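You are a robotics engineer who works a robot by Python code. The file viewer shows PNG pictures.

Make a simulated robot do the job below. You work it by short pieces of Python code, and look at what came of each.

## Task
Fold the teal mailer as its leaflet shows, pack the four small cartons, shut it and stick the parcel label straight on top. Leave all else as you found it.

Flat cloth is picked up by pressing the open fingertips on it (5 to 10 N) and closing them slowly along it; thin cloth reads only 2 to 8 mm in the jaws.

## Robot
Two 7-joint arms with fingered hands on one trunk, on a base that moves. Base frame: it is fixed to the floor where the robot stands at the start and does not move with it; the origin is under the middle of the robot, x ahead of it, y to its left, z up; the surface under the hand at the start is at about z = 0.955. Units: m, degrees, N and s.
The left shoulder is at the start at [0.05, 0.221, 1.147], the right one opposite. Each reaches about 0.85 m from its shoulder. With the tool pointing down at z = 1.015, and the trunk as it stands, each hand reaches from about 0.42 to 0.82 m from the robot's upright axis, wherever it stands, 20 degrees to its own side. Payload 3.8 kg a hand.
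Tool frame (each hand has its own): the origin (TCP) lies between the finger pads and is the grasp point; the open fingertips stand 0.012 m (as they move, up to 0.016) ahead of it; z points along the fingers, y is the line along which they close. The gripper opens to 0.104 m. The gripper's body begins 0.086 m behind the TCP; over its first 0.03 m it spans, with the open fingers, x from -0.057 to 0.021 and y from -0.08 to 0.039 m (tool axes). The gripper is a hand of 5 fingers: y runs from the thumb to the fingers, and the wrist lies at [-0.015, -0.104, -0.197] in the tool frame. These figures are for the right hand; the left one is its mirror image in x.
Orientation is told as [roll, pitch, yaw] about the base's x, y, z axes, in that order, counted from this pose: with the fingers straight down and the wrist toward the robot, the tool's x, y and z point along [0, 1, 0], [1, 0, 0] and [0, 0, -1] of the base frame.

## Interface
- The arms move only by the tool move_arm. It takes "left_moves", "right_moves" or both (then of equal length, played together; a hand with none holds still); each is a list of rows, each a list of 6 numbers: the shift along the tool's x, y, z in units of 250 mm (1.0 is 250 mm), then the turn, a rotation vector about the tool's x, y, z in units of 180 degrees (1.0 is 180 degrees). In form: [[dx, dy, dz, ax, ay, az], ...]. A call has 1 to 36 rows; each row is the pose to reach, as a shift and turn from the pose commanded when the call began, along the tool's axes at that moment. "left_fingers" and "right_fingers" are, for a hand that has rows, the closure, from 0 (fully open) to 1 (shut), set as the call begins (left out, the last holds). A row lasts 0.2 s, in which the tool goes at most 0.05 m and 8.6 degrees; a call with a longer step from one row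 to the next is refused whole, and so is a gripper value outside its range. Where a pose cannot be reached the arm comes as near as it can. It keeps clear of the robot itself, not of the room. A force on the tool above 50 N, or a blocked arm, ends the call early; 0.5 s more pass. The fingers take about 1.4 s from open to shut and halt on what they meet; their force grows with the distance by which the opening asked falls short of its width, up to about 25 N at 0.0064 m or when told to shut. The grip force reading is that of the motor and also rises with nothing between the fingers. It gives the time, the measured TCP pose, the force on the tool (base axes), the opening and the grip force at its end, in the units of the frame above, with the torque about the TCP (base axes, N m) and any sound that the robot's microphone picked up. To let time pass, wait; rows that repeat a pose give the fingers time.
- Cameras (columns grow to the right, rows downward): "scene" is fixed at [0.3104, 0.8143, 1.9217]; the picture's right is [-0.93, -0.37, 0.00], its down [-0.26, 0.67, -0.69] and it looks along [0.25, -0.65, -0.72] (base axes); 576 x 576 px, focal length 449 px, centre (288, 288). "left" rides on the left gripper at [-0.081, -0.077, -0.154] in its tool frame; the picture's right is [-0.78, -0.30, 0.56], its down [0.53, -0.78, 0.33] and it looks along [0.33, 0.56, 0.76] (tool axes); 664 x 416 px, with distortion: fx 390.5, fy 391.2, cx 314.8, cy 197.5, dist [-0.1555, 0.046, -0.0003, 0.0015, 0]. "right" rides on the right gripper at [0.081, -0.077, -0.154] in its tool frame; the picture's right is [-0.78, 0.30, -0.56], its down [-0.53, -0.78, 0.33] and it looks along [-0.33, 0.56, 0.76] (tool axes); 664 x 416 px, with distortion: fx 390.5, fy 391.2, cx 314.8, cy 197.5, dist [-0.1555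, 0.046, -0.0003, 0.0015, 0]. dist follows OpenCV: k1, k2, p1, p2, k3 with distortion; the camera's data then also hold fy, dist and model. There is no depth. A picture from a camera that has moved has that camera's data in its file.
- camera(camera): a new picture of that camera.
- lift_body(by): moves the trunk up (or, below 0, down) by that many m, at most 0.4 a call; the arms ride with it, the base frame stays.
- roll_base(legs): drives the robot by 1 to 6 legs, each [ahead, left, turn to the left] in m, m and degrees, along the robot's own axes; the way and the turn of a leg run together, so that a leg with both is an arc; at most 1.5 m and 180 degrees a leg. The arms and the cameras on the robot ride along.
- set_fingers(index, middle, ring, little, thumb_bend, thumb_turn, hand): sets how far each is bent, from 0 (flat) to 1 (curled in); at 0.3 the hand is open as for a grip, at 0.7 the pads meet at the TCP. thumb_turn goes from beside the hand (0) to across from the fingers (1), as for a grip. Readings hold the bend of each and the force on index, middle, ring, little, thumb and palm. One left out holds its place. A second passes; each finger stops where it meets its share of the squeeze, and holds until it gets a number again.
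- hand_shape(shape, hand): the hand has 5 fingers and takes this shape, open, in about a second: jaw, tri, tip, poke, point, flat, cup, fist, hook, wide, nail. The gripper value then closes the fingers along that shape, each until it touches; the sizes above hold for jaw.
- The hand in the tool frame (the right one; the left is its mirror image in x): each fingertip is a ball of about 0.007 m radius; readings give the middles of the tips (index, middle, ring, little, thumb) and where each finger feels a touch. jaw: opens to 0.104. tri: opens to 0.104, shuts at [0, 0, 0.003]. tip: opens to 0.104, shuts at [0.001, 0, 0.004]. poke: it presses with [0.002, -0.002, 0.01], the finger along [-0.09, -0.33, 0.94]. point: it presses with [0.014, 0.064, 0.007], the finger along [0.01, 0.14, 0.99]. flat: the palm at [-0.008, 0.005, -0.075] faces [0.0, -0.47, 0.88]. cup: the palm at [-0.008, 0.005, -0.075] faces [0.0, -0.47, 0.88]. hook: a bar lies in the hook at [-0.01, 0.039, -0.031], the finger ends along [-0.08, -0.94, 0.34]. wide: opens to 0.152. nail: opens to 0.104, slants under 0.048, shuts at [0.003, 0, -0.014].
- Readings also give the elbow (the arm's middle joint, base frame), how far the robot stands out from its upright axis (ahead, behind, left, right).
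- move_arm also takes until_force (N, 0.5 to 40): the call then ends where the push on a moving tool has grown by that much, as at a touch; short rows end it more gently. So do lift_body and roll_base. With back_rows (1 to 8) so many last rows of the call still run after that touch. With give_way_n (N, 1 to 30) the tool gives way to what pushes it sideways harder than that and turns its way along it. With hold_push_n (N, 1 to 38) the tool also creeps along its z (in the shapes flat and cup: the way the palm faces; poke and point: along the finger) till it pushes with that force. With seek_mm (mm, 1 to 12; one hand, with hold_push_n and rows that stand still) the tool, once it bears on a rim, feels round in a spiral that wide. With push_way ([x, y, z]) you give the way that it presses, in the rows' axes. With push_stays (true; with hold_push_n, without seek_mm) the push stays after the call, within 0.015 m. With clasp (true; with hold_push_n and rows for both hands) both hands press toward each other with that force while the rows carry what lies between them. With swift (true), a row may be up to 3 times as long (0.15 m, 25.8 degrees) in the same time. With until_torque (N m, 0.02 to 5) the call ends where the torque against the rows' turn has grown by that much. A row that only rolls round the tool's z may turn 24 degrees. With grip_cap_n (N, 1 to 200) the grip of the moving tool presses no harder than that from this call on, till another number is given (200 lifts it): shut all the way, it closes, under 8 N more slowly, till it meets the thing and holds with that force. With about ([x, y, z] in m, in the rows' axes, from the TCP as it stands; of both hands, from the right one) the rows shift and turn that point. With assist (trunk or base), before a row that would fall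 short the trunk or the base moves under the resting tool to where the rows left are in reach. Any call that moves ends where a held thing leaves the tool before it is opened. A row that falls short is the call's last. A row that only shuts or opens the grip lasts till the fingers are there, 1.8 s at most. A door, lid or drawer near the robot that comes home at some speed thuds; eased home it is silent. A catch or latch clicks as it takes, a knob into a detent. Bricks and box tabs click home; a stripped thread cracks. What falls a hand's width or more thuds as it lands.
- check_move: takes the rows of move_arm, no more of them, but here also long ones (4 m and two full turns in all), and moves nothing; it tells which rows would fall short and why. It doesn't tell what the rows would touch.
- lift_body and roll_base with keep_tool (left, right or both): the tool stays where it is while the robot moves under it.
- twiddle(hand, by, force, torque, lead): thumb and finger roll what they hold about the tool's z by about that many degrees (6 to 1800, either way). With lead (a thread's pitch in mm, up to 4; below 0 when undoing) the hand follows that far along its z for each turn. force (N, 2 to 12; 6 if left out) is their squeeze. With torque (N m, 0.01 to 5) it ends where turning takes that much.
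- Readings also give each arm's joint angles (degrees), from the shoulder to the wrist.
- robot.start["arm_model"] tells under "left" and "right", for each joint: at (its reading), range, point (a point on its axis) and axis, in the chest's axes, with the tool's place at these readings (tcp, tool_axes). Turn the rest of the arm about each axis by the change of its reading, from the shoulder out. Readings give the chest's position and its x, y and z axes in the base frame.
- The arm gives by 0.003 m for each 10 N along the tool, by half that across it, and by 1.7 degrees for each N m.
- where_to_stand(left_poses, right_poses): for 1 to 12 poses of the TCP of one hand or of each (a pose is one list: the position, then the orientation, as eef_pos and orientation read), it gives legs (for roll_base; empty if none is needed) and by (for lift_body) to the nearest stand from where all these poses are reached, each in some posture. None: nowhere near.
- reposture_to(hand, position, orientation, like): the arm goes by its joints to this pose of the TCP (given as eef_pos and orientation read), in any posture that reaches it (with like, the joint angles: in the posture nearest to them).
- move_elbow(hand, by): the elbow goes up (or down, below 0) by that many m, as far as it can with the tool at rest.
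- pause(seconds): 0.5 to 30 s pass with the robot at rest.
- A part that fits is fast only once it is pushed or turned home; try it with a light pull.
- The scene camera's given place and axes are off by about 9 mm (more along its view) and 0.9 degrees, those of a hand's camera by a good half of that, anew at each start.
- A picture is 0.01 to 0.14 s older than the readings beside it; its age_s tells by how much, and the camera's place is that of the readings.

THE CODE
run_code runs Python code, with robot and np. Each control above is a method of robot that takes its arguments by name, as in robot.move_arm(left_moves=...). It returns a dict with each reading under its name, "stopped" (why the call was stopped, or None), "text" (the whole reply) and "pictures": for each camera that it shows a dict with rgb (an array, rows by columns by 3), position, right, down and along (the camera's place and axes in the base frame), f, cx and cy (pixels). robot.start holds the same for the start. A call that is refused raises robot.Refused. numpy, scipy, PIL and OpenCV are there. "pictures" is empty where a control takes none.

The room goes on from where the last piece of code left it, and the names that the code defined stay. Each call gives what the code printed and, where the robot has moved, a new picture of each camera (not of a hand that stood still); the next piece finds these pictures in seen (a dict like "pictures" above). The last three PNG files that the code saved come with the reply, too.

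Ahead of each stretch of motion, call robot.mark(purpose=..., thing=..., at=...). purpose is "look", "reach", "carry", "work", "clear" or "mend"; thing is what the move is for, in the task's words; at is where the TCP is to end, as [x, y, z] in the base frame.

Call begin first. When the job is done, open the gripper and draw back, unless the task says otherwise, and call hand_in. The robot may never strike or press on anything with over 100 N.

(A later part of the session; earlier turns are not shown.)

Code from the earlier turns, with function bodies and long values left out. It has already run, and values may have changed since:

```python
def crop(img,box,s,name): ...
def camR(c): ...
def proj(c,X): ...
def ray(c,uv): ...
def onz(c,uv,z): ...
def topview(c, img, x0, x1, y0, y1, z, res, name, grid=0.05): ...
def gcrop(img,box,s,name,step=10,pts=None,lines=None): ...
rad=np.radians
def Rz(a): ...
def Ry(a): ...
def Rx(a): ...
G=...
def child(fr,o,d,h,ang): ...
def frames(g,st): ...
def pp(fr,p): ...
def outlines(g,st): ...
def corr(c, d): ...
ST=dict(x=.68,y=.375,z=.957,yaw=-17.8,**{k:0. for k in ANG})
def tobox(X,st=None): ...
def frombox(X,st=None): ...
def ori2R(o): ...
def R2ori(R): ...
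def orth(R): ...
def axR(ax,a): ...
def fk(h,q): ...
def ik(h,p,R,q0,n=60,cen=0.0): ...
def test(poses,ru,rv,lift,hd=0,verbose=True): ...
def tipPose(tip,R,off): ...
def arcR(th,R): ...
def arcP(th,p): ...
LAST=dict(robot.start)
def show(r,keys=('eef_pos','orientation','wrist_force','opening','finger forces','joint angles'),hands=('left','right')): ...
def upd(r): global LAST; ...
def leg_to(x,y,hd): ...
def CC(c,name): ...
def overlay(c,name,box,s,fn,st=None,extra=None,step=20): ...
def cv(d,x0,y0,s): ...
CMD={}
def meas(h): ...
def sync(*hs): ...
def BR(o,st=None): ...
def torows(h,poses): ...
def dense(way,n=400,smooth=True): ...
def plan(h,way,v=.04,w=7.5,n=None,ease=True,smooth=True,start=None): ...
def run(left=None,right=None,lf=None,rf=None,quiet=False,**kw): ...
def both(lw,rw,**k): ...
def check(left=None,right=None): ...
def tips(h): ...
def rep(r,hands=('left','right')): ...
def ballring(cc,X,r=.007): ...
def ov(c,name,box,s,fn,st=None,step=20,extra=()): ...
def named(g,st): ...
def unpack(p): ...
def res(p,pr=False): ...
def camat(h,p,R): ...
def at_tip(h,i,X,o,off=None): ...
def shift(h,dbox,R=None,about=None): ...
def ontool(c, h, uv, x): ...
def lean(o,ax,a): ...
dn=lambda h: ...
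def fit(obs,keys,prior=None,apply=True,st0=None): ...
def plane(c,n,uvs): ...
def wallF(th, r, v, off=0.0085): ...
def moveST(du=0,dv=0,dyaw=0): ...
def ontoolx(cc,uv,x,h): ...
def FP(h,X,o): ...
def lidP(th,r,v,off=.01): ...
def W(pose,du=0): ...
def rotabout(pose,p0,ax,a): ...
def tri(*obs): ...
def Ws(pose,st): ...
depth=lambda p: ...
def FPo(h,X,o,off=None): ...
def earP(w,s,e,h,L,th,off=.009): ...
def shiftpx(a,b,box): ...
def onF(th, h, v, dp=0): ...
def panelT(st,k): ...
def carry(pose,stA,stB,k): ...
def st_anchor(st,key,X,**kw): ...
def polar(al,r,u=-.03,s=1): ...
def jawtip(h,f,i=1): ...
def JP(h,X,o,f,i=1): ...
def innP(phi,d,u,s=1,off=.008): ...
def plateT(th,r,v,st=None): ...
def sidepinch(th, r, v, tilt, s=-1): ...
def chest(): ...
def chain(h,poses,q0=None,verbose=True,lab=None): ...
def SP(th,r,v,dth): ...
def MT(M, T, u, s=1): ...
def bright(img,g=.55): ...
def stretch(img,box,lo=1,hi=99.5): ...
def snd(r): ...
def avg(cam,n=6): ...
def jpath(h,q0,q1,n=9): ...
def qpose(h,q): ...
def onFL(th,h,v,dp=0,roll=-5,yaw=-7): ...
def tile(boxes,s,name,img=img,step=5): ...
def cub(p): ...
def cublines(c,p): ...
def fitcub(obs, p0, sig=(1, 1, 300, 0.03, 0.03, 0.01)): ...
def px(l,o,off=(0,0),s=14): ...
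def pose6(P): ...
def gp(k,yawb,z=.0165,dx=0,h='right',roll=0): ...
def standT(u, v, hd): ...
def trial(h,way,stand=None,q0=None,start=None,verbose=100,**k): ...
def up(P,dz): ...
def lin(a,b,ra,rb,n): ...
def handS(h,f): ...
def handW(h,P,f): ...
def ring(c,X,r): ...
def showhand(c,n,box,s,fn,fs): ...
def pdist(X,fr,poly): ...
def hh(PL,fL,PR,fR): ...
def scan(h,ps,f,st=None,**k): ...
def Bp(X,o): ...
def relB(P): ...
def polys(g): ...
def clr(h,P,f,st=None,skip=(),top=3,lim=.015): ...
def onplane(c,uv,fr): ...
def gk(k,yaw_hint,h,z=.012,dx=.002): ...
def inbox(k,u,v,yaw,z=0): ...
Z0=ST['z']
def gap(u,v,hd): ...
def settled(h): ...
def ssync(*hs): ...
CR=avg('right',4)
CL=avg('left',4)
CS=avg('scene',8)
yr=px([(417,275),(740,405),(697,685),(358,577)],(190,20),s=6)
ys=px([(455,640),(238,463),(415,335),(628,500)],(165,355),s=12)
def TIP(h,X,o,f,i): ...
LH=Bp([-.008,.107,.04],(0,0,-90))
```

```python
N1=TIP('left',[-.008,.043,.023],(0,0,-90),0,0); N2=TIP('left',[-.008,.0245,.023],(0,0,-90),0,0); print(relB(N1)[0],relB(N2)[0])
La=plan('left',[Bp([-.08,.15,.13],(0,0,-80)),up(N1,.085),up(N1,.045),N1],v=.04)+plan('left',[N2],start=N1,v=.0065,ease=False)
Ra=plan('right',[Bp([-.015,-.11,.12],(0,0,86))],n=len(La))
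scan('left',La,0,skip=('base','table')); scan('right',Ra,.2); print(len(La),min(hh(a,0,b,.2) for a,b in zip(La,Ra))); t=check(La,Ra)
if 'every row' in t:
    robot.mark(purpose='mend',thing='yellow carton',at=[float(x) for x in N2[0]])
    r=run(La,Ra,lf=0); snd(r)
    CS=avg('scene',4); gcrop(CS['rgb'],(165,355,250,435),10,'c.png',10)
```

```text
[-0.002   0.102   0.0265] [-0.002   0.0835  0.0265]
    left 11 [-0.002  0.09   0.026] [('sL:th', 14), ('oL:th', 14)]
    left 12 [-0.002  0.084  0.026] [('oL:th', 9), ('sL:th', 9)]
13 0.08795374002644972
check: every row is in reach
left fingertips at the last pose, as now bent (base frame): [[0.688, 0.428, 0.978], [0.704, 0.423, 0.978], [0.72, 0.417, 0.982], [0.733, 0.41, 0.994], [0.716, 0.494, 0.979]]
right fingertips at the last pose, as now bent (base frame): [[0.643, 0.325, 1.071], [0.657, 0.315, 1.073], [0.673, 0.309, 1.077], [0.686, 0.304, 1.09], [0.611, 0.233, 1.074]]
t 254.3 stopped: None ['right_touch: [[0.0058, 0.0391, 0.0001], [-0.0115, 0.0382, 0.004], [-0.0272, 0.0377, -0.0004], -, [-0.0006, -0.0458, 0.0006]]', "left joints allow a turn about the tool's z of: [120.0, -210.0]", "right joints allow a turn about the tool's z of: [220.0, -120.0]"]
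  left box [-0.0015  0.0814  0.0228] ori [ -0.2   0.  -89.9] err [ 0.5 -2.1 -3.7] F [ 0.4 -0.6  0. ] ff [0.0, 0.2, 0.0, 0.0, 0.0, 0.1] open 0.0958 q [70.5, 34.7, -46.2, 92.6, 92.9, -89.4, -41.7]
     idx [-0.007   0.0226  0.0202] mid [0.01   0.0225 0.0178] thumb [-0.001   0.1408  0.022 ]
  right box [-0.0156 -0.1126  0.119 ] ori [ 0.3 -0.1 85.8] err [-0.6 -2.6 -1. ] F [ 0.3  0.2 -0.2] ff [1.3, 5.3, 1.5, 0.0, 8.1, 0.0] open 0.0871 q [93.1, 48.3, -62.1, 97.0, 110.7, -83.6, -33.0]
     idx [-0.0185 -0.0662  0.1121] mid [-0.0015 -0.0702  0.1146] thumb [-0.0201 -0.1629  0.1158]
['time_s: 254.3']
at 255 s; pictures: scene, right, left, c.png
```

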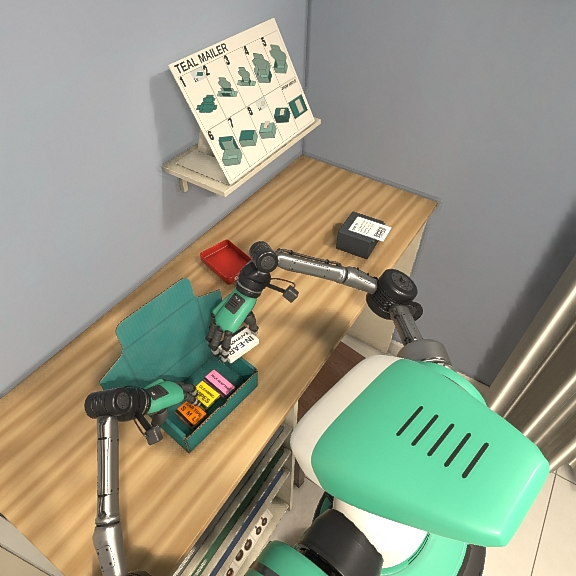

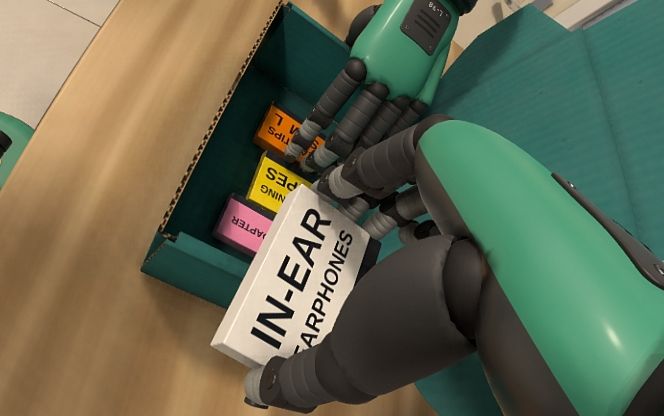

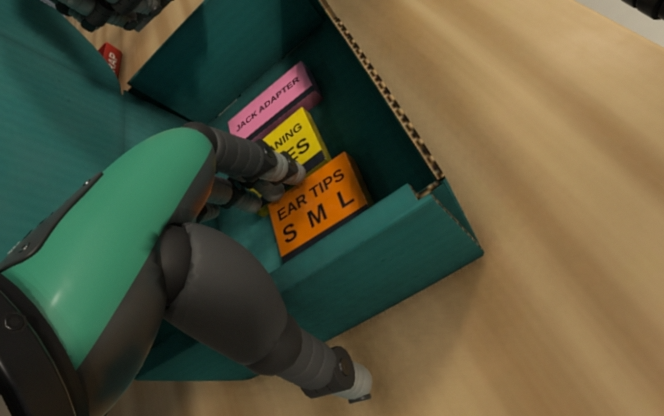

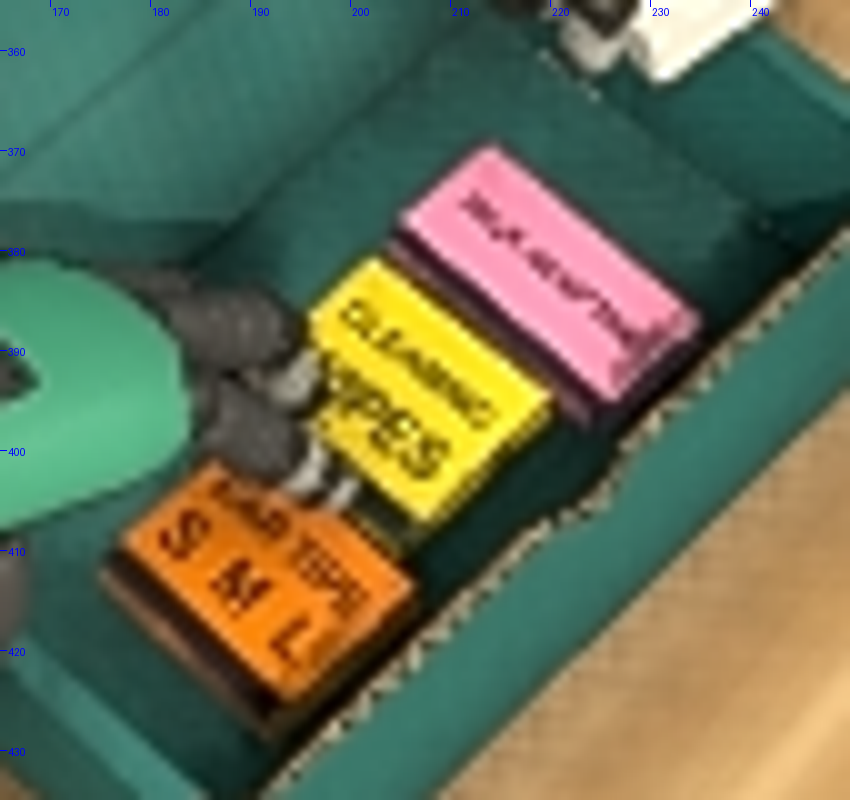

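```python
ssync()
LH=Bp([-.008,.1065,.046],(0,0,-90))
Rw=[Bp([-.004,-.035,.105],(0,0,90)),Bp([-.003,-.018,.07],(0,0,90)),Bp([-.003,-.017,.036],(0,0,90))]
Ra=plan('right',Rw,v=.022)+[Bp([-.003,-.017,.031],(0,0,90)),Bp([-.003,-.017,.028],(0,0,90))]
La=plan('left',[Bp([-.004,.09,.038],(0,0,-90)),LH],n=4)
La=La+[La[-1]]*(len(Ra)-len(La))
fl=[min(.88,.04*1*i*2) for i in range(1,len(Ra)+1)]
print(len(Ra),[round(hh(a,f,b,.16),3) for a,b,f in zip(La,Ra,fl)]); scan('right',Ra,.16,skip=('base','table')); check(La,Ra)
```

```text
left settled-CMD [ 0.3 -2.9 -2.2] meas-CMD [ 0.5 -2.1 -3.7]
right settled-CMD [-1.  -1.6 -1.3] meas-CMD [-0.6 -2.6 -1. ]
10 [0.078, 0.061, 0.048, 0.032, 0.018, 0.012, 0.012, 0.014, 0.016, 0.019]
check: every row is in reach
left fingertips at the last pose, as now bent (base frame): [[0.682, 0.432, 1.001], [0.698, 0.427, 1.0], [0.715, 0.421, 1.003], [0.729, 0.418, 1.023], [0.726, 0.542, 1.003]]
right fingertips at the last pose, as now bent (base frame): [[0.681, 0.411, 0.981], [0.696, 0.403, 0.983], [0.712, 0.398, 0.987], [0.726, 0.394, 1.0], [0.656, 0.317, 0.983]]
at 257 s; pictures: scene
```

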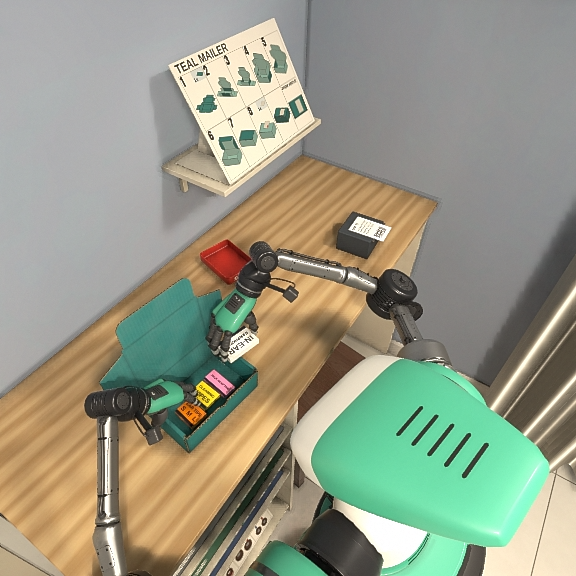

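```python
Rw=[Bp([-.005,-.05,.11],(0,0,90)),Bp([-.003,-.032,.075],(0,0,90)),Bp([-.003,-.019,.037],(0,0,90))]
Ra=plan('right',Rw,v=.02)+[Bp([-.003,-.018,.031],(0,0,90)),Bp([-.003,-.018,.028],(0,0,90))]
La=plan('left',[Bp([-.004,.09,.038],(0,0,-90)),LH],n=4); La=La+[La[-1]]*(len(Ra)-len(La))
fl=[min(.88,.06*i) for i in range(1,len(Ra)+1)]
print(len(Ra),[round(hh(a,f,b,.16),3) for a,b,f in zip(La,Ra,fl)]); scan('right',Ra,.16,skip=('base','table'))
robot.mark(purpose='carry',thing='white carton',at=[float(x) for x in Ra[-1][0]])
r=run(La,Ra,lf=1,grip_cap_n=12); snd(r); print(LAST['left_grip_force'])
```

```text
11 [0.079, 0.066, 0.056, 0.044, 0.032, 0.026, 0.019, 0.014, 0.013, 0.015, 0.017]
    right 4 [-0.004 -0.04   0.096] [('iR:tip4', 12), ('sR:tip4', 12)]
    right 5 [-0.003 -0.034  0.079] [('iR:tip4', 9), ('sR:tip4', 9), ('iR:th', 11)]
    right 6 [-0.003 -0.027  0.063] [('iR:th', 15), ('sR:th', 15)]
t 259.9 stopped: None ['right_touch: [[0.0057, 0.0399, 0.0001], [-0.0114, 0.0392, 0.004], [-0.0268, 0.0378, 0.0004], -, [-0.0002, -0.0453, -0.0003]]', "left joints allow a turn about the tool's z of: [120.0, -230.0]", "right joints allow a turn about the tool's z of: [220.0, -130.0]"]
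  left box [-0.0078  0.107   0.0456] ori [ -0.    0.2 -89.9] err [ 0.2  0.5 -0.4] F [1.3 0.1 0.2] ff [0.0, 0.0, 0.0, 0.1, 0.1, 0.1] open 0.0268 q [71.8, 37.9, -43.6, 94.2, 95.5, -92.6, -41.6]
     idx [-0.0138  0.0909  0.0411] mid [0.0031 0.0883 0.0413] thumb [-0.0079  0.1304  0.0425]
  right box [-0.0023 -0.0197  0.0289] ori [-0.4 -0.1 90.3] err [ 0.7 -1.7  0.9] F [ 0.2 -0.3  0.8] ff [0.5, 6.2, 2.0, 0.1, 9.0, 0.0] open 0.0861 q [88.1, 36.1, -70.1, 93.3, 102.7, -73.0, -34.7]
     idx [-0.0088  0.0264  0.022 ] mid [0.0084 0.0237 0.0247] thumb [-0.002  -0.0703  0.0255]
['time_s: 259.9']
0.0
at 260 s; pictures: scene, right, left
```

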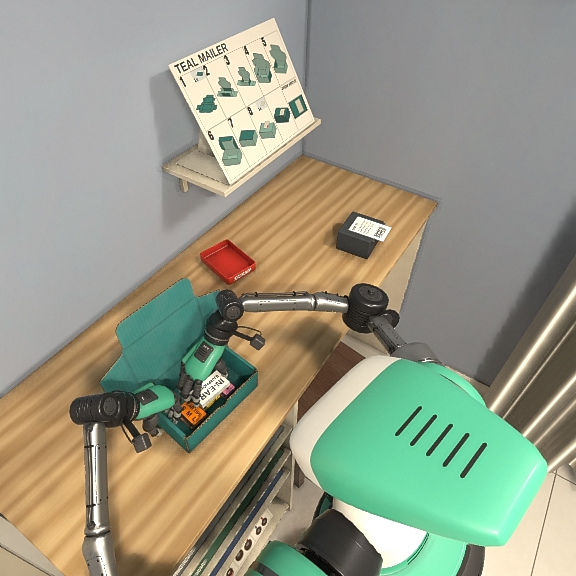

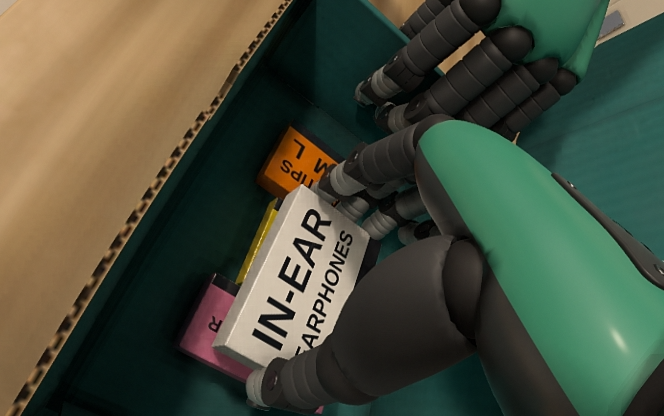

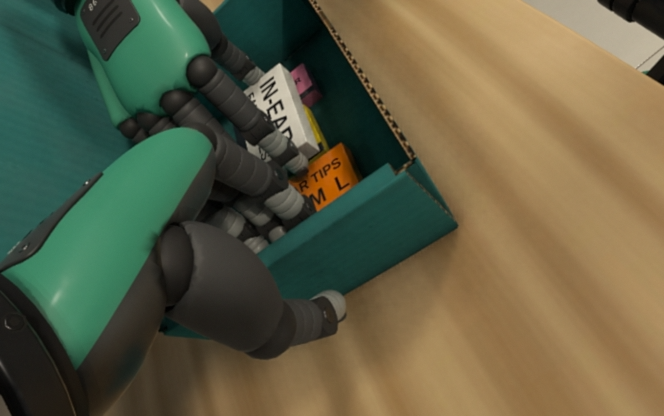

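```python
robot.mark(purpose='clear',thing='white carton',at=[float(x) for x in CMD['right'][0]])
r=run([CMD['left']],[CMD['right']],lf=1,rf=0,grip_cap_n=200); snd(r); print(LAST['left_grip_force'])
def flapP(s,th,d,z,uh,off=.0085): t=rad(th); return np.array([uh-d*np.sin(t)+off*np.cos(t),s*(G['bl']+d*np.cos(t)+off*np.sin(t)),z])
KEY=[(0,.056,.137,.0865,84.8),(0,.056,.137,.067,92),(15,.055,.138,.066,92),(30,.053,.141,.066,92),(45,.05,.145,.067,92),(60,.047,.15,.069,91),(75,.045,.155,.074,89.5),(90,.044,.16,.081,87),(100,.044,.163,.087,85),(108,.044,.165,.09,84.5)]
def stK(s,k): st=dict(ST); st['d'+('L' if s>0 else 'R')]=k[0]; st['B']=k[4]; return st
for o in [(40,0,30),(30,0,35),(45,0,45),(50,0,25),(55,10,35),(35,10,20)]:
    for f in (0.1,):
        res=[]
        for k in KEY[::3]:
            P=TIP('right',flapP(-1,k[0],k[1],k[2],k[3]),o,f,4); res.append(clr('right',P,f,stK(-1,k),skip=(('dR','tip4'),),top=2))
        print(o,f,res)
```

```text
t 261.5 stopped: None ['left_mean force: [-0.11, -0.07, 0.24]', 'left_touch: [[-0.006, 0.0034, 0.0032], [0.0106, 0.0006, 0.0039], [0.0258, -0.001, -0.0001], -, [-0.001, -0.007, 0.0025]]', 'right_mean force: [0.21, 0.18, -0.14]', "left joints allow a turn about the tool's z of: [120.0, -230.0]", "right joints allow a turn about the tool's z of: [220.0, -130.0]"]
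  left box [-0.0081  0.1071  0.0454] ori [  0.    0.2 -90. ] err [-0.1  0.6 -0.6] F [-0.3  0.8  0.8] ff [12.3, 7.0, 2.3, 0.0, 21.5, 0.1] open 0.0047 q [71.8, 37.8, -43.6, 94.2, 95.6, -92.6, -41.7]
     idx [-0.0128  0.099   0.0426] mid [0.0045 0.1011 0.0406] thumb [-0.0088  0.1186  0.0431]
  right box [-0.0025 -0.0197  0.0294] ori [-0.4 -0.1 90.3] err [ 0.5 -1.7  1.4] F [1.5 0.6 0.9] ff [0.0, 0.0, 0.0, 0.1, 0.0, 0.1] open 0.1024 q [88.1, 36.1, -70.0, 93.3, 102.7, -73.0, -34.7]
     idx [-0.0088  0.0384  0.0264] mid [0.008  0.039  0.0249] thumb [-0.0023 -0.08    0.0273]
['time_s: 261.5']
24.3
(40, 0, 30) 0.1 [[('dR:th', 2)], [('dR:th', 2)], [('dR:th', 4)], [('dR:th', 3), ('T:palm', 12)]]
(30, 0, 35) 0.1 [[('dR:th', 1)], [('dR:th', 1)], [('dR:th', 3)], [('T:palm', -3), ('dR:th', 1)]]
(45, 0, 45) 0.1 [[('dR:th', 3)], [('dR:th', 3)], [('dR:th', 4)], [('dR:th', 2), ('lid:th', 6)]]
(50, 0, 25) 0.1 [[('dR:th', 2)], [('dR:th', 2)], [('dR:th', 5)], [('dR:th', 4)]]
(55, 10, 35) 0.1 [[('dR:th', 4)], [('dR:th', 4)], [('dR:th', 5)], [('dR:th', 2), ('lid:th', 11)]]
(35, 10, 20) 0.1 [[('dR:th', 2)], [('dR:th', 2)], [('dR:th', 3)], [('dR:th', 2), ('lid:th', 13)]]
at 261 s; pictures: scene, right, left
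```

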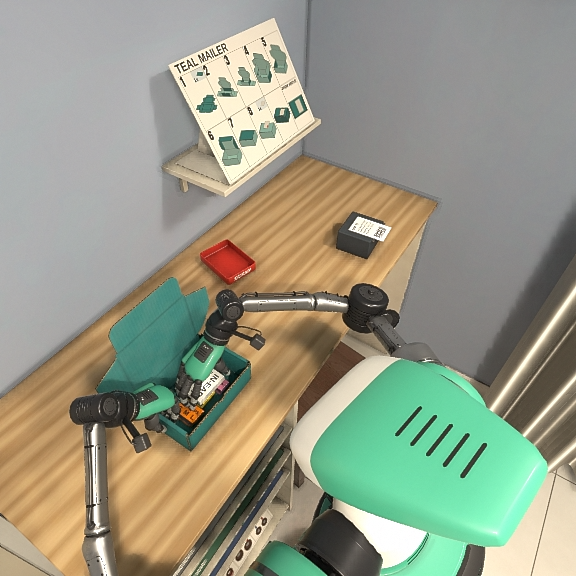

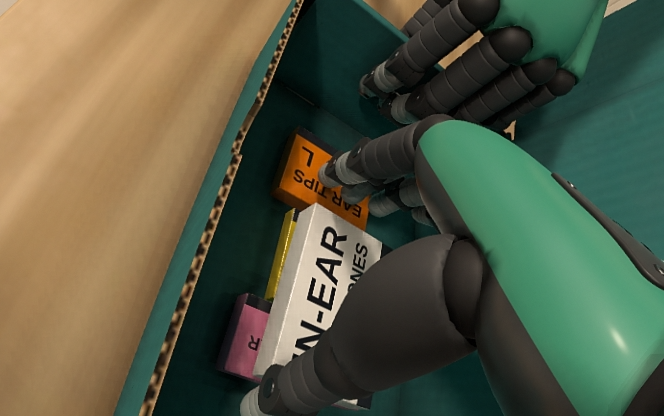

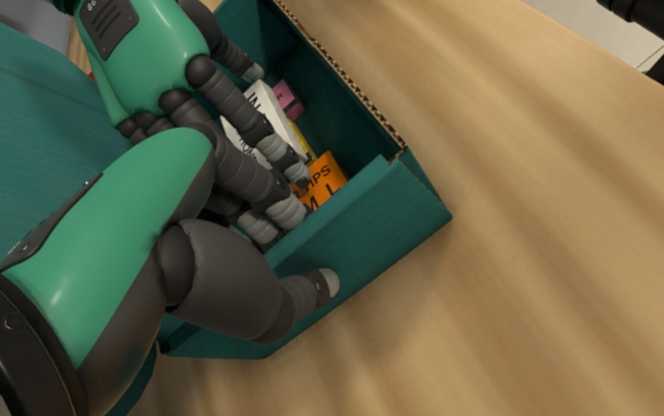

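```python
CS=avg('scene',10); CR=avg('right',3); CL=avg('left',3)
gcrop(bright(CS['rgb'],.6),(90,270,260,460),7,'a.png',10)
gcrop(bright(CL['rgb'],.6),(130,0,480,380),3,'b.png',20)
```

```text
at 261 s; pictures: a.png, b.png
```

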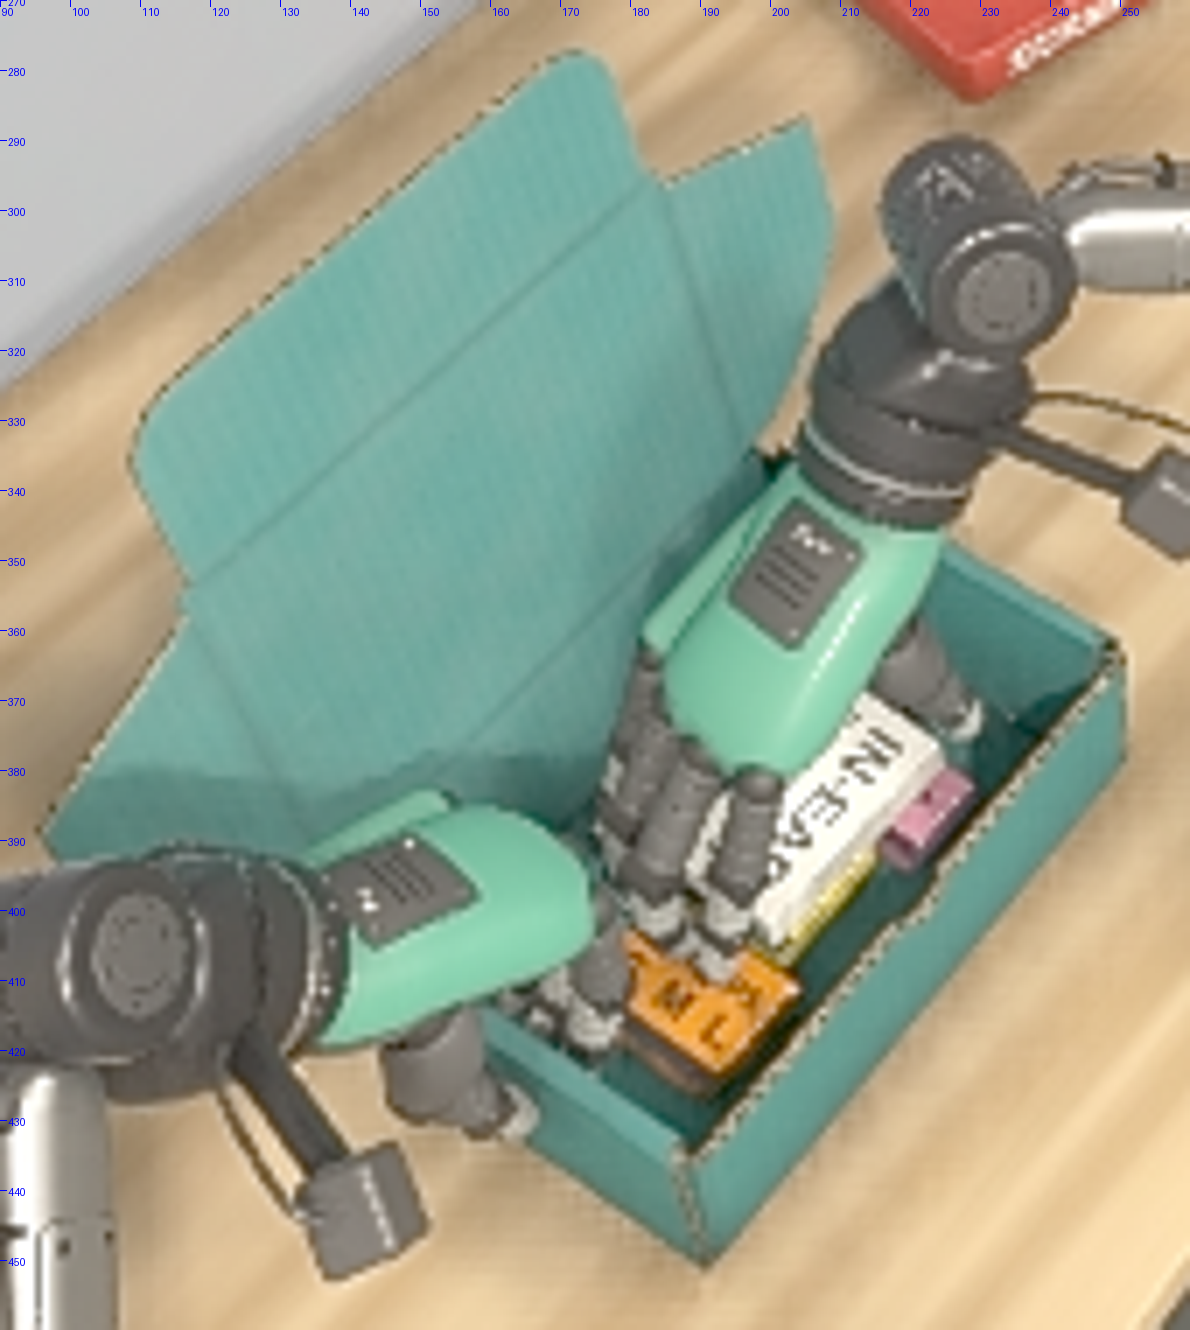

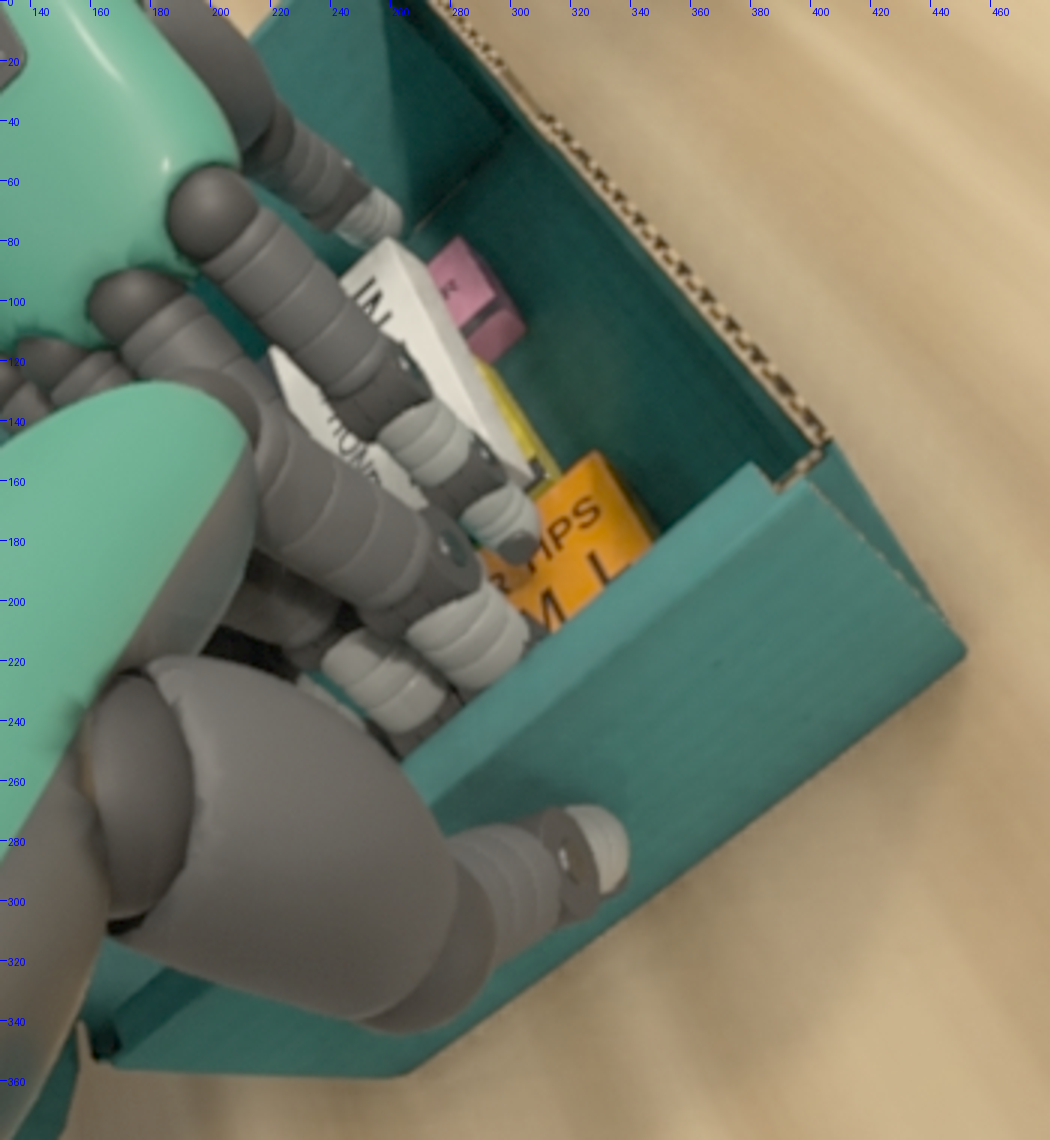

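```python
ST_prev=dict(ST)
o=cv({'d1L':(40,835),'d1R':(806,115),'d2R':(836,225),'baseFL':(705,1270),'baseFR':(1128,755),'topFL':(690,1160),'topFR':(1122,660),'lid1L':(180,600),'lid1R':(660,183)},90,270,7)
oL=cv({'baseFL':(966,651),'baseBL':(400,1076),'outFL':(806,477),'outBL':(104,1066),'topFL':(826,441)},130,0,3)
fit([('scene',CS,o),('left',CL,oL)],['x','y','yaw','F','B','oL'])
ssync()
print(relB(CMD['left']),relB(CMD['right'])); print(clr('right',CMD['right'],0,skip=('base','table')))
ov(CR,'right',(100,0,664,416),2,'b.png'); ov(CS,'scene',(90,270,260,460),5,'a.png')
x0,y0,h0=LAST['robot x, y, heading']; print(tobox([x0,y0,0]),h0-ST['yaw'])
```

```text
fit rms 0.80 {'x': '0.6962+-0.0005', 'y': '0.3796+-0.0004', 'yaw': '-11.6+-0.2', 'F': '85.4+-0.6', 'B': '86.0+-0.3', 'oL': '89.2+-0.6'}
left settled-CMD [0.7 0.4 1.6] meas-CMD [-0.   0.6 -0.6]
right settled-CMD [0.2 0.3 2.2] meas-CMD [ 0.2 -1.8  1.4]
(array([-0.0088162 ,  0.1053658 ,  0.04755873]), array([  0.28669071,   0.19906211, -97.02550109])) (array([-0.01950763, -0.01888626,  0.030238  ]), array([-0.49124018, -0.16307073, 83.43348296]))
[]
[-0.51338711  0.05051812 -0.9572819 ] -5.432165736384039
at 261 s; pictures: b.png, a.png
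```

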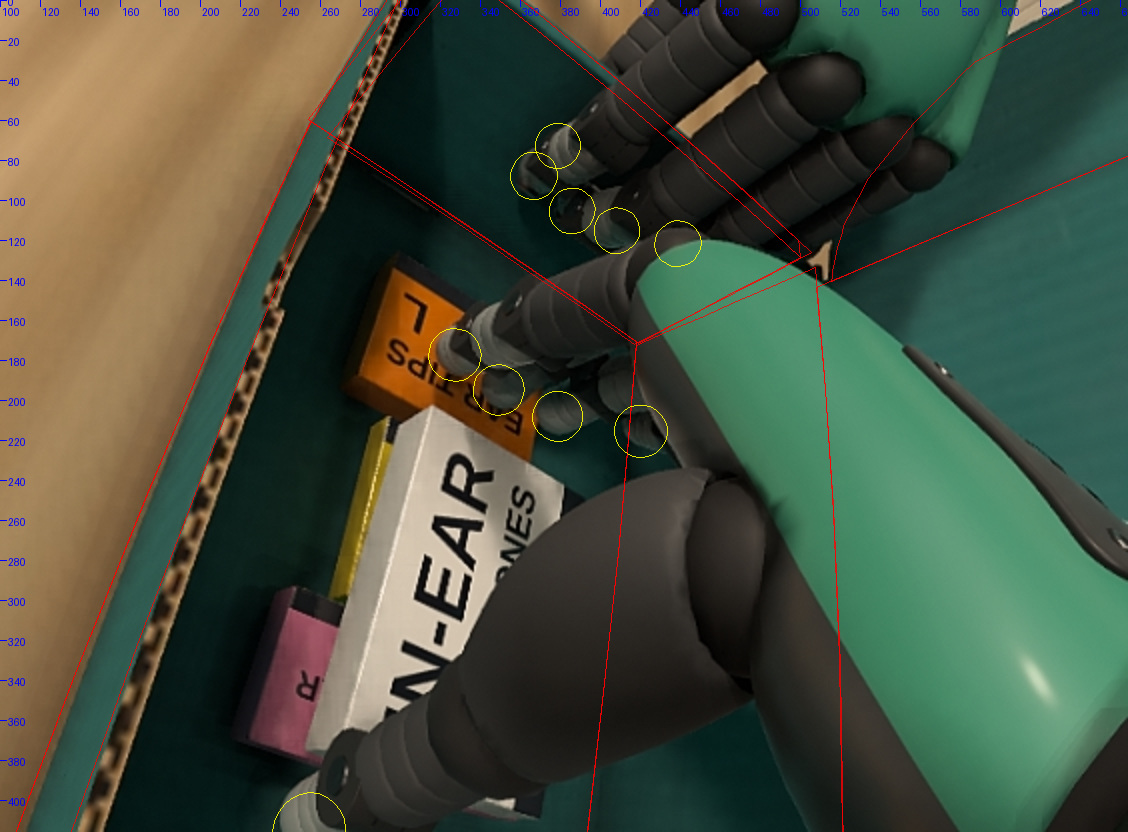

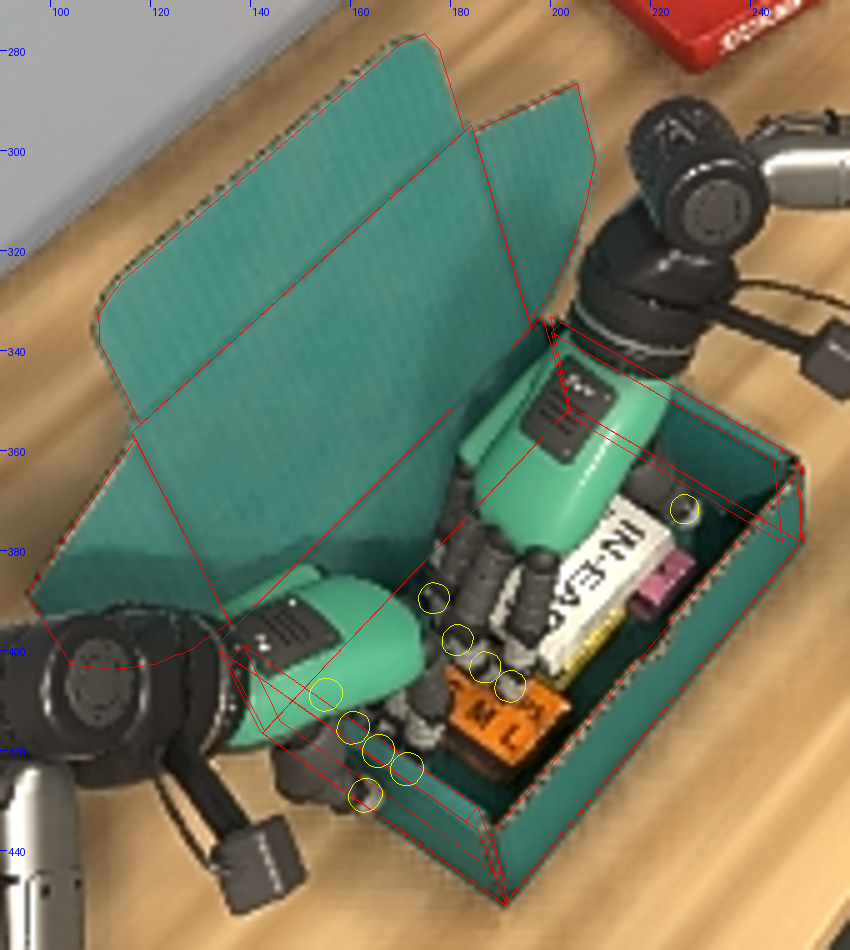

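```python
SH0=frombox([.215,-.325,0],ST_prev); SHy=-11.6
def shelf(h,P,f):
    X,r,N=handW(h,P,f); Q=(X-SH0)@Rz(SHy); d=np.stack([np.maximum(-Q[:,0],0),np.maximum(Q[:,1],0),np.maximum(.285-Q[:,2],0)],1)
    return float((np.linalg.norm(d,axis=1)-r).min())
oF=(48,0,15); fF=0
KEY=[(0,.056,.137,.0865,86),(0,.056,.137,.067,92),(15,.055,.138,.066,92),(30,.053,.141,.066,92),(45,.05,.145,.067,92),(60,.047,.15,.069,91),(75,.045,.155,.074,89.5),(90,.044,.16,.081,87),(100,.044,.163,.086,85.5),(108,.044,.165,.089,85)]
pb,ob=relB(CMD['right'])
pre=TIP('right',[.103,-.158,.137],oF,fF,4)
Rw=[Bp([pb[0],pb[1]-.003,.075],ob),Bp([-.025,-.05,.118],(5,0,76)),Bp([-.02,-.15,.135],(22,0,50)),Bp([.05,-.215,.14],(40,0,24)),TIP('right',[.092,-.205,.138],oF,fF,4),pre]
Ra=plan('right',Rw,v=.04,w=8); print(len(Ra)); scan('right',Ra,fF,skip=('base','table'),lim=.02)
print('shelf',round(min(shelf('right',P,fF) for P in Ra),3),'hh',round(min(hh(CMD['left'],.93,P,0) for P in Ra),3))
Fk=[TIP('right',flapP(-1,k[0],k[1],k[2],k[3]),oF,fF,4) for k in KEY]
scan('right',Fk,fF,[stK(-1,k) for k in KEY],skip=(('dR','tip4'),),lim=.012)
w,qs=chain('right',Ra+Fk,verbose=3); check(None,Ra+Fk)
```

```text
16
    right 0 [-0.02  -0.019  0.049] [('iR:tip4', 15), ('iR:th', 16), ('sR:th', 17)]
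    right 1 [-0.02  -0.025  0.086] [('sR:tip4', 11), ('iR:tip4', 11), ('sR:th', 16)]
    right 6 [-0.021 -0.145  0.135] [('dR:f3', 15)]
    right 7 [-0.014 -0.166  0.136] [('dR:f3', 8), ('dR:tip3', 17)]
    right 8 [ 0.    -0.189  0.138] [('dR:f2', 13), ('dR:tip2', 15), ('dR:tip3', 18)]
    right 9 [ 0.019 -0.207  0.139] [('dR:f0', 11), ('dR:tip0', 11), ('dR:tip1', 12)]
    right 10 [ 0.041 -0.215  0.14 ] [('dR:tip0', 11), ('dR:f0', 16)]
    right 14 [ 0.161 -0.163  0.139] [('dR:tip4', 13), ('dR:th', 18)]
    right 15 [ 0.161 -0.144  0.139] [('dR:tip4', 11), ('dR:th', 13)]
shelf 0.025 hh 0.017
    right 0 [ 0.153 -0.142  0.139] [('dR:th', 5)]
    right 1 [ 0.134 -0.142  0.139] [('dR:th', 0)]
    right 2 [ 0.118 -0.141  0.14 ] [('dR:th', 1)]
    right 3 [ 0.105 -0.136  0.143] [('dR:th', 2)]
    right 4 [ 0.096 -0.127  0.147] [('dR:th', 4)]
    right 5 [ 0.091 -0.117  0.152] [('dR:th', 5)]
    right 6 [ 0.091 -0.106  0.157] [('dR:th', 5)]
    right 7 [ 0.095 -0.094  0.162] [('dR:th', 5)]
    right 8 [ 0.1   -0.087  0.165] [('dR:th', 5)]
    right 9 [ 0.103 -0.08   0.167] [('dR:th', 4)]
   0 err 0.000 0.0 [ 89.  35. -68.  93. 103. -76. -34.] elbow [-0.25 -0.35  0.15] wrist [-0.02 -0.13  0.25]
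   3 err 0.000 0.0 [ 95.  40. -63.  90. 110. -83. -21.] elbow [-0.26 -0.37  0.18] wrist [-0.02 -0.19  0.32]
   6 err 0.000 0.0 [ 92.  49. -59.  87. 113. -85.  -9.] elbow [-0.29 -0.4   0.18] wrist [-0.02 -0.28  0.31]
   9 err 0.000 0.0 [ 86.  51. -52.  75. 113. -84.  -1.] elbow [-0.3  -0.41  0.16] wrist [-0.   -0.37  0.29]
   12 err 0.000 0.0 [ 87.  36. -45.  53. 104. -82.   4.] elbow [-0.25 -0.36  0.16] wrist [ 0.06 -0.38  0.27]
   15 err 0.000 0.0 [ 90.  22. -40.  37.  95. -78.   4.] elbow [-0.21 -0.29  0.17] wrist [ 0.1  -0.32  0.26]
   18 err 0.000 0.0 [ 81.  31. -38.  61.  96. -77.  15.] elbow [-0.24 -0.34  0.13] wrist [ 0.06 -0.32  0.26]
   21 err 0.000 0.0 [ 79.  35. -39.  73.  96. -74.  23.] elbow [-0.26 -0.35  0.12] wrist [ 0.03 -0.3   0.27]
   24 err 0.000 0.0 [ 82.  32. -42.  71.  95. -73.  26.] elbow [-0.24 -0.34  0.13] wrist [ 0.04 -0.26  0.29]
   25 err 0.000 0.0 [ 83.  31. -42.  70.  95. -73.  26.] elbow [-0.24 -0.33  0.14] wrist [ 0.04 -0.26  0.29]
check: every row is in reach
right fingertips at the last pose, as now bent (base frame): [[0.838, 0.289, 1.124], [0.84, 0.279, 1.11], [0.84, 0.264, 1.101], [0.84, 0.24, 1.102], [0.721, 0.277, 1.121]]
at 261 s; pictures: scene
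```

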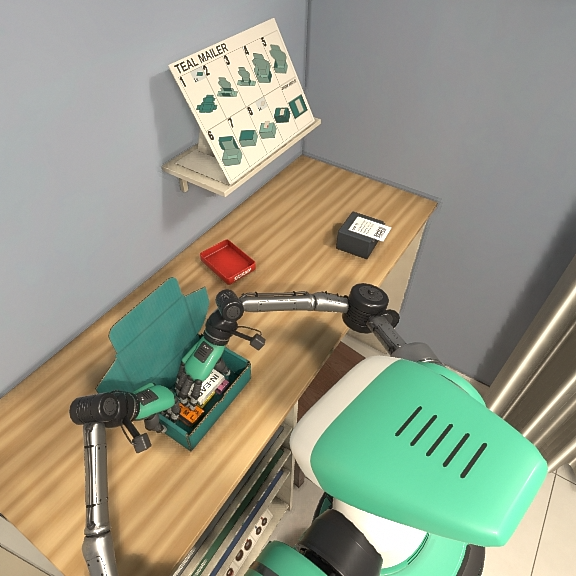

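```python
pre=TIP('right',[.101,-.158,.137],oF,fF,4)
Rw=[Bp([pb[0],pb[1]-.002,.08],ob),Bp([-.028,-.05,.122],(5,0,76)),Bp([-.035,-.155,.132],(22,0,50)),Bp([.04,-.226,.132],(40,0,24)),TIP('right',[.085,-.2,.133],oF,fF,4),pre]
Ra=plan('right',Rw,v=.042,w=8); print(len(Ra)); scan('right',Ra,fF,skip=('base','table'),lim=.018)
print('shelf',round(min(shelf('right',P,fF) for P in Ra),3))
La=plan('left',[up(CMD['left'],-.010)],n=8)
t=check(La,Ra)
if 'every row' in t:
    robot.mark(purpose='reach',thing='right dust flap of the teal mailer',at=[float(x) for x in pre[0]])
    r=run(La,Ra); snd(r)
    CS=avg('scene',8); CR=avg('right',3); CL=avg('left',3); ov(CS,'scene',(90,250,280,460),5,'a.png'); ov(CR,'right',(0,0,664,416),2,'b.png')
```

```text
16
    right 0 [-0.02  -0.019  0.05 ] [('iR:tip4', 15), ('iR:th', 16), ('sR:th', 17)]
    right 1 [-0.02  -0.023  0.089] [('sR:tip4', 14), ('iR:tip4', 14)]
    right 14 [ 0.155 -0.163  0.137] [('dR:tip4', 10), ('dR:th', 15)]
    right 15 [ 0.159 -0.144  0.139] [('dR:tip4', 9), ('dR:th', 11)]
shelf 0.03
check: every row is in reach
left fingertips at the last pose, as now bent (base frame): [[0.7, 0.48, 0.991], [0.716, 0.477, 0.99], [0.731, 0.473, 0.994], [0.745, 0.468, 1.006], [0.709, 0.497, 0.992]]
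right fingertips at the last pose, as now bent (base frame): [[0.88, 0.215, 1.096], [0.882, 0.206, 1.082], [0.883, 0.191, 1.072], [0.882, 0.166, 1.074], [0.763, 0.204, 1.093]]
t 265.8 stopped: None ['left_touch: [[-0.0046, 0.0029, 0.0028], [0.011, 0.0014, 0.0048], [0.0273, -0.0004, -0.0007], -, [0.0005, -0.0067, 0.0019]]', "left joints allow a turn about the tool's z of: [130.0, -220.0]", "right joints allow a turn about the tool's z of: [50.0, -10.0]"]
  left box [-0.0131  0.1067  0.0437] ori [  0.5   0.1 -97.1] err [-4.3  1.3  6.2] F [-4.3  0.6 13.5] ff [11.4, 9.3, 2.5, 0.0, 24.5, 0.0] open 0.005 q [70.6, 38.3, -43.5, 95.0, 95.4, -91.9, -42.1]
     idx [-0.0184  0.1012  0.0411] mid [-0.0013  0.0992  0.039 ] thumb [-0.0121  0.1185  0.0417]
  right box [ 0.1598 -0.1418  0.136 ] ori [48.3  0.1 15.1] err [ 0.3  2.5 -2.7] F [ 0.1 -0.6 -0.1] ff [0.0, 0.1, 0.1, 0.0, 0.1, 0.1] open 0.1036 q [96.7, 25.9, -65.1, 36.1, 118.4, -71.4, 1.4]
     idx [ 0.2143 -0.1206  0.1383] mid [ 0.2188 -0.1306  0.1248] thumb [ 0.1011 -0.156   0.1348]
['time_s: 265.8']
at 266 s; pictures: scene, right, left, a.png, b.png
```

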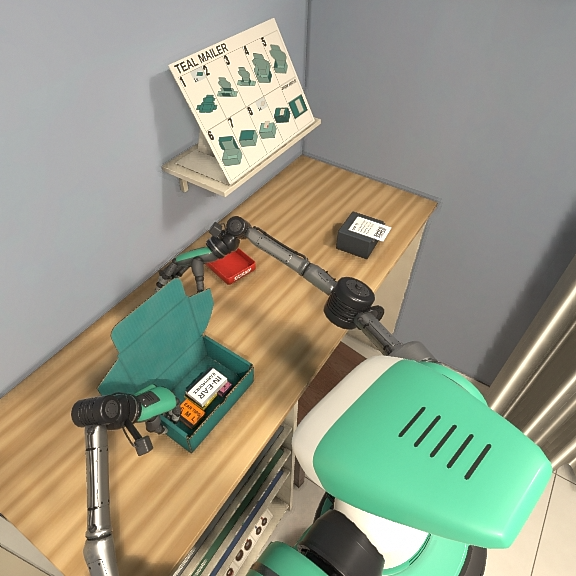

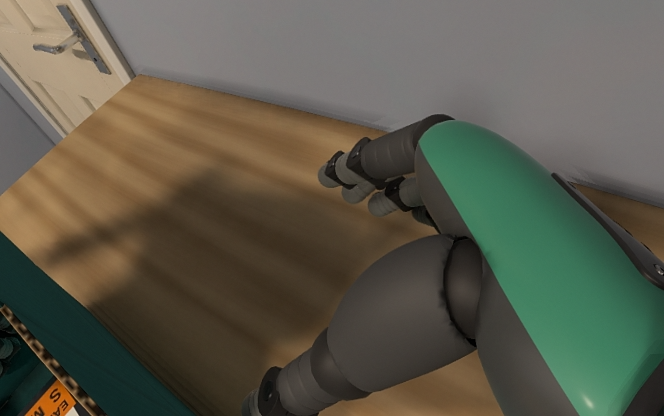

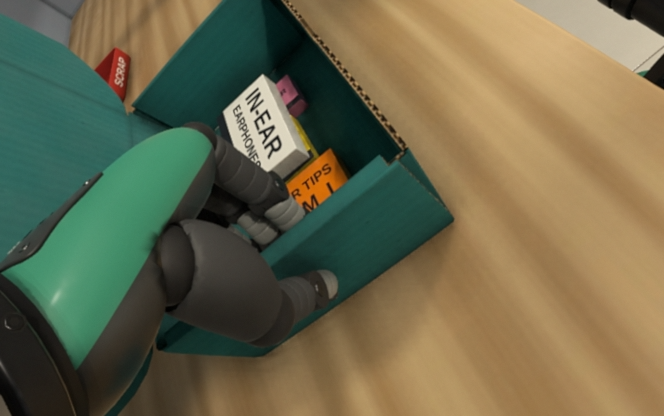

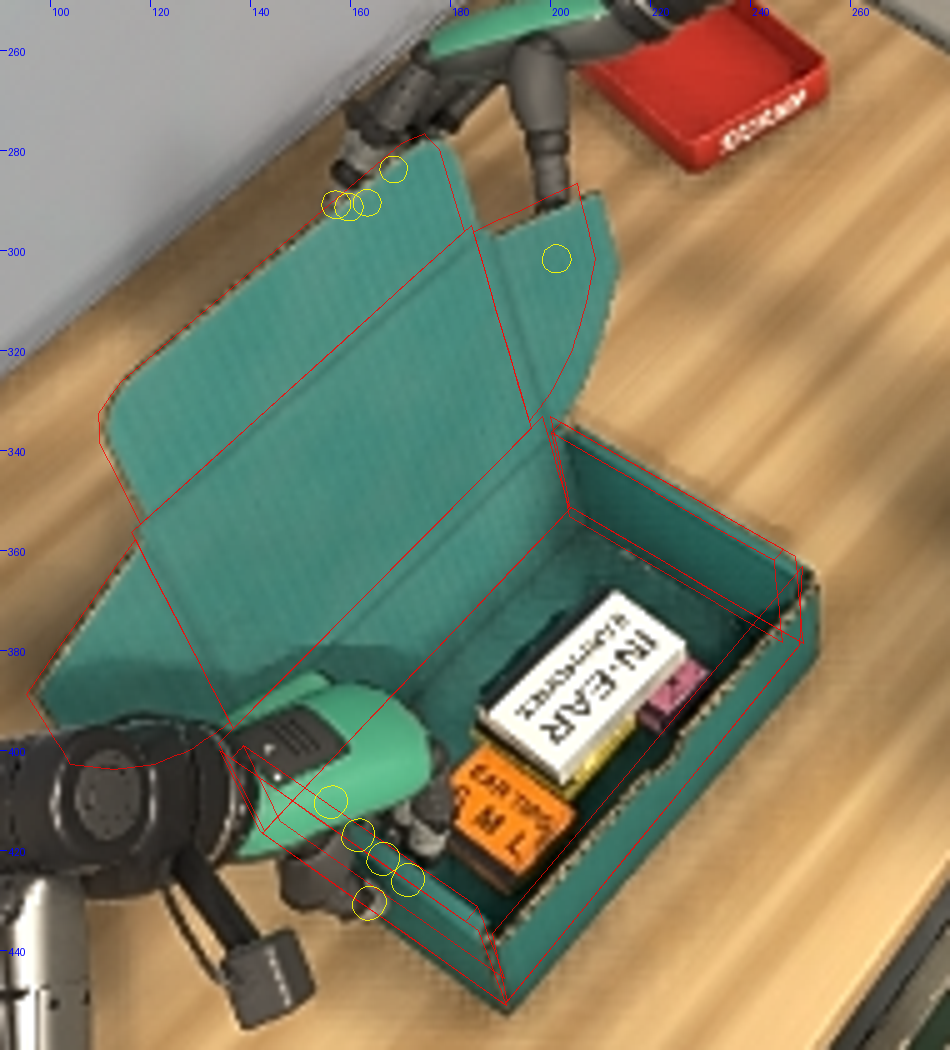

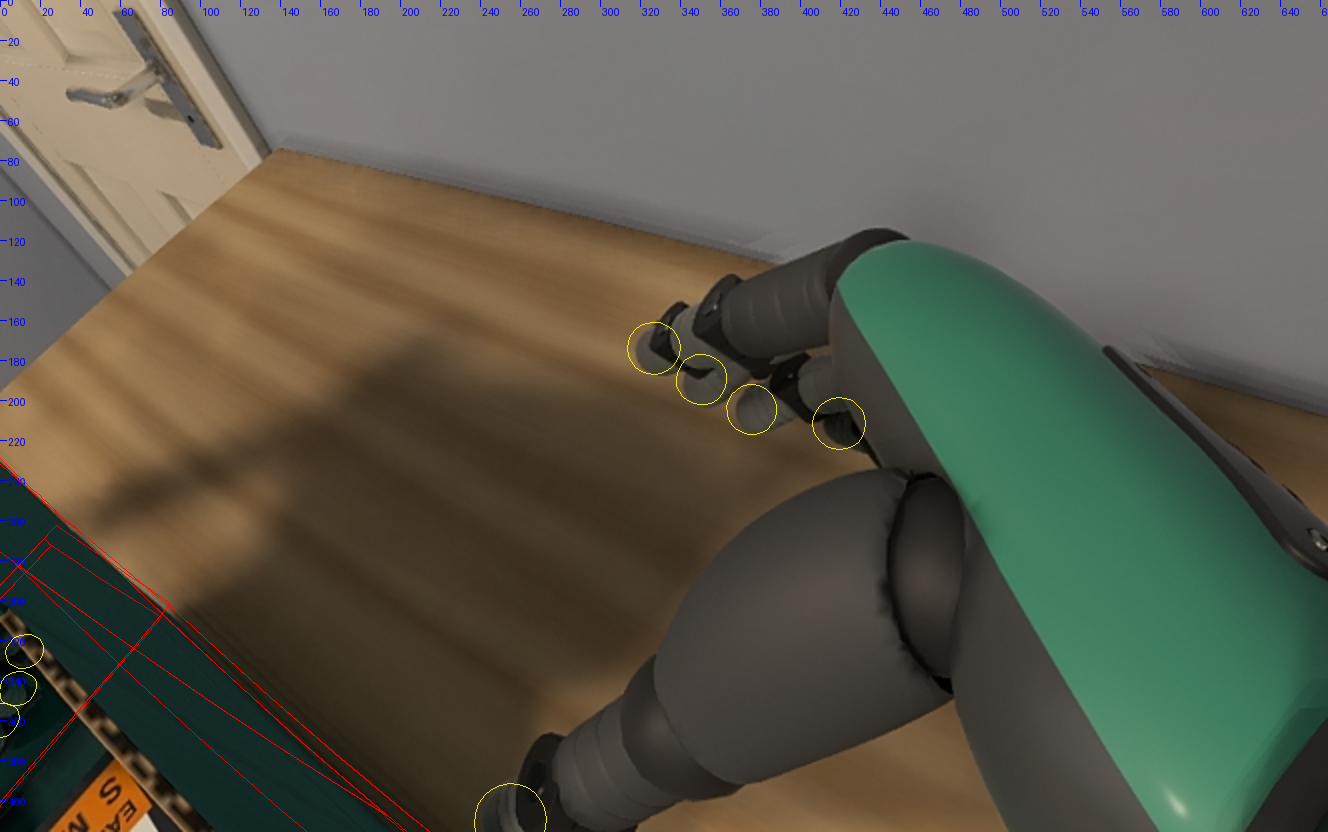

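```python
gcrop(bright(CS['rgb'],.6),(90,270,260,460),7,'a.png',10)
gcrop(bright(CL['rgb'],.6),(130,0,480,380),3,'b.png',20)
```

```text
at 266 s; pictures: a.png, b.png
```

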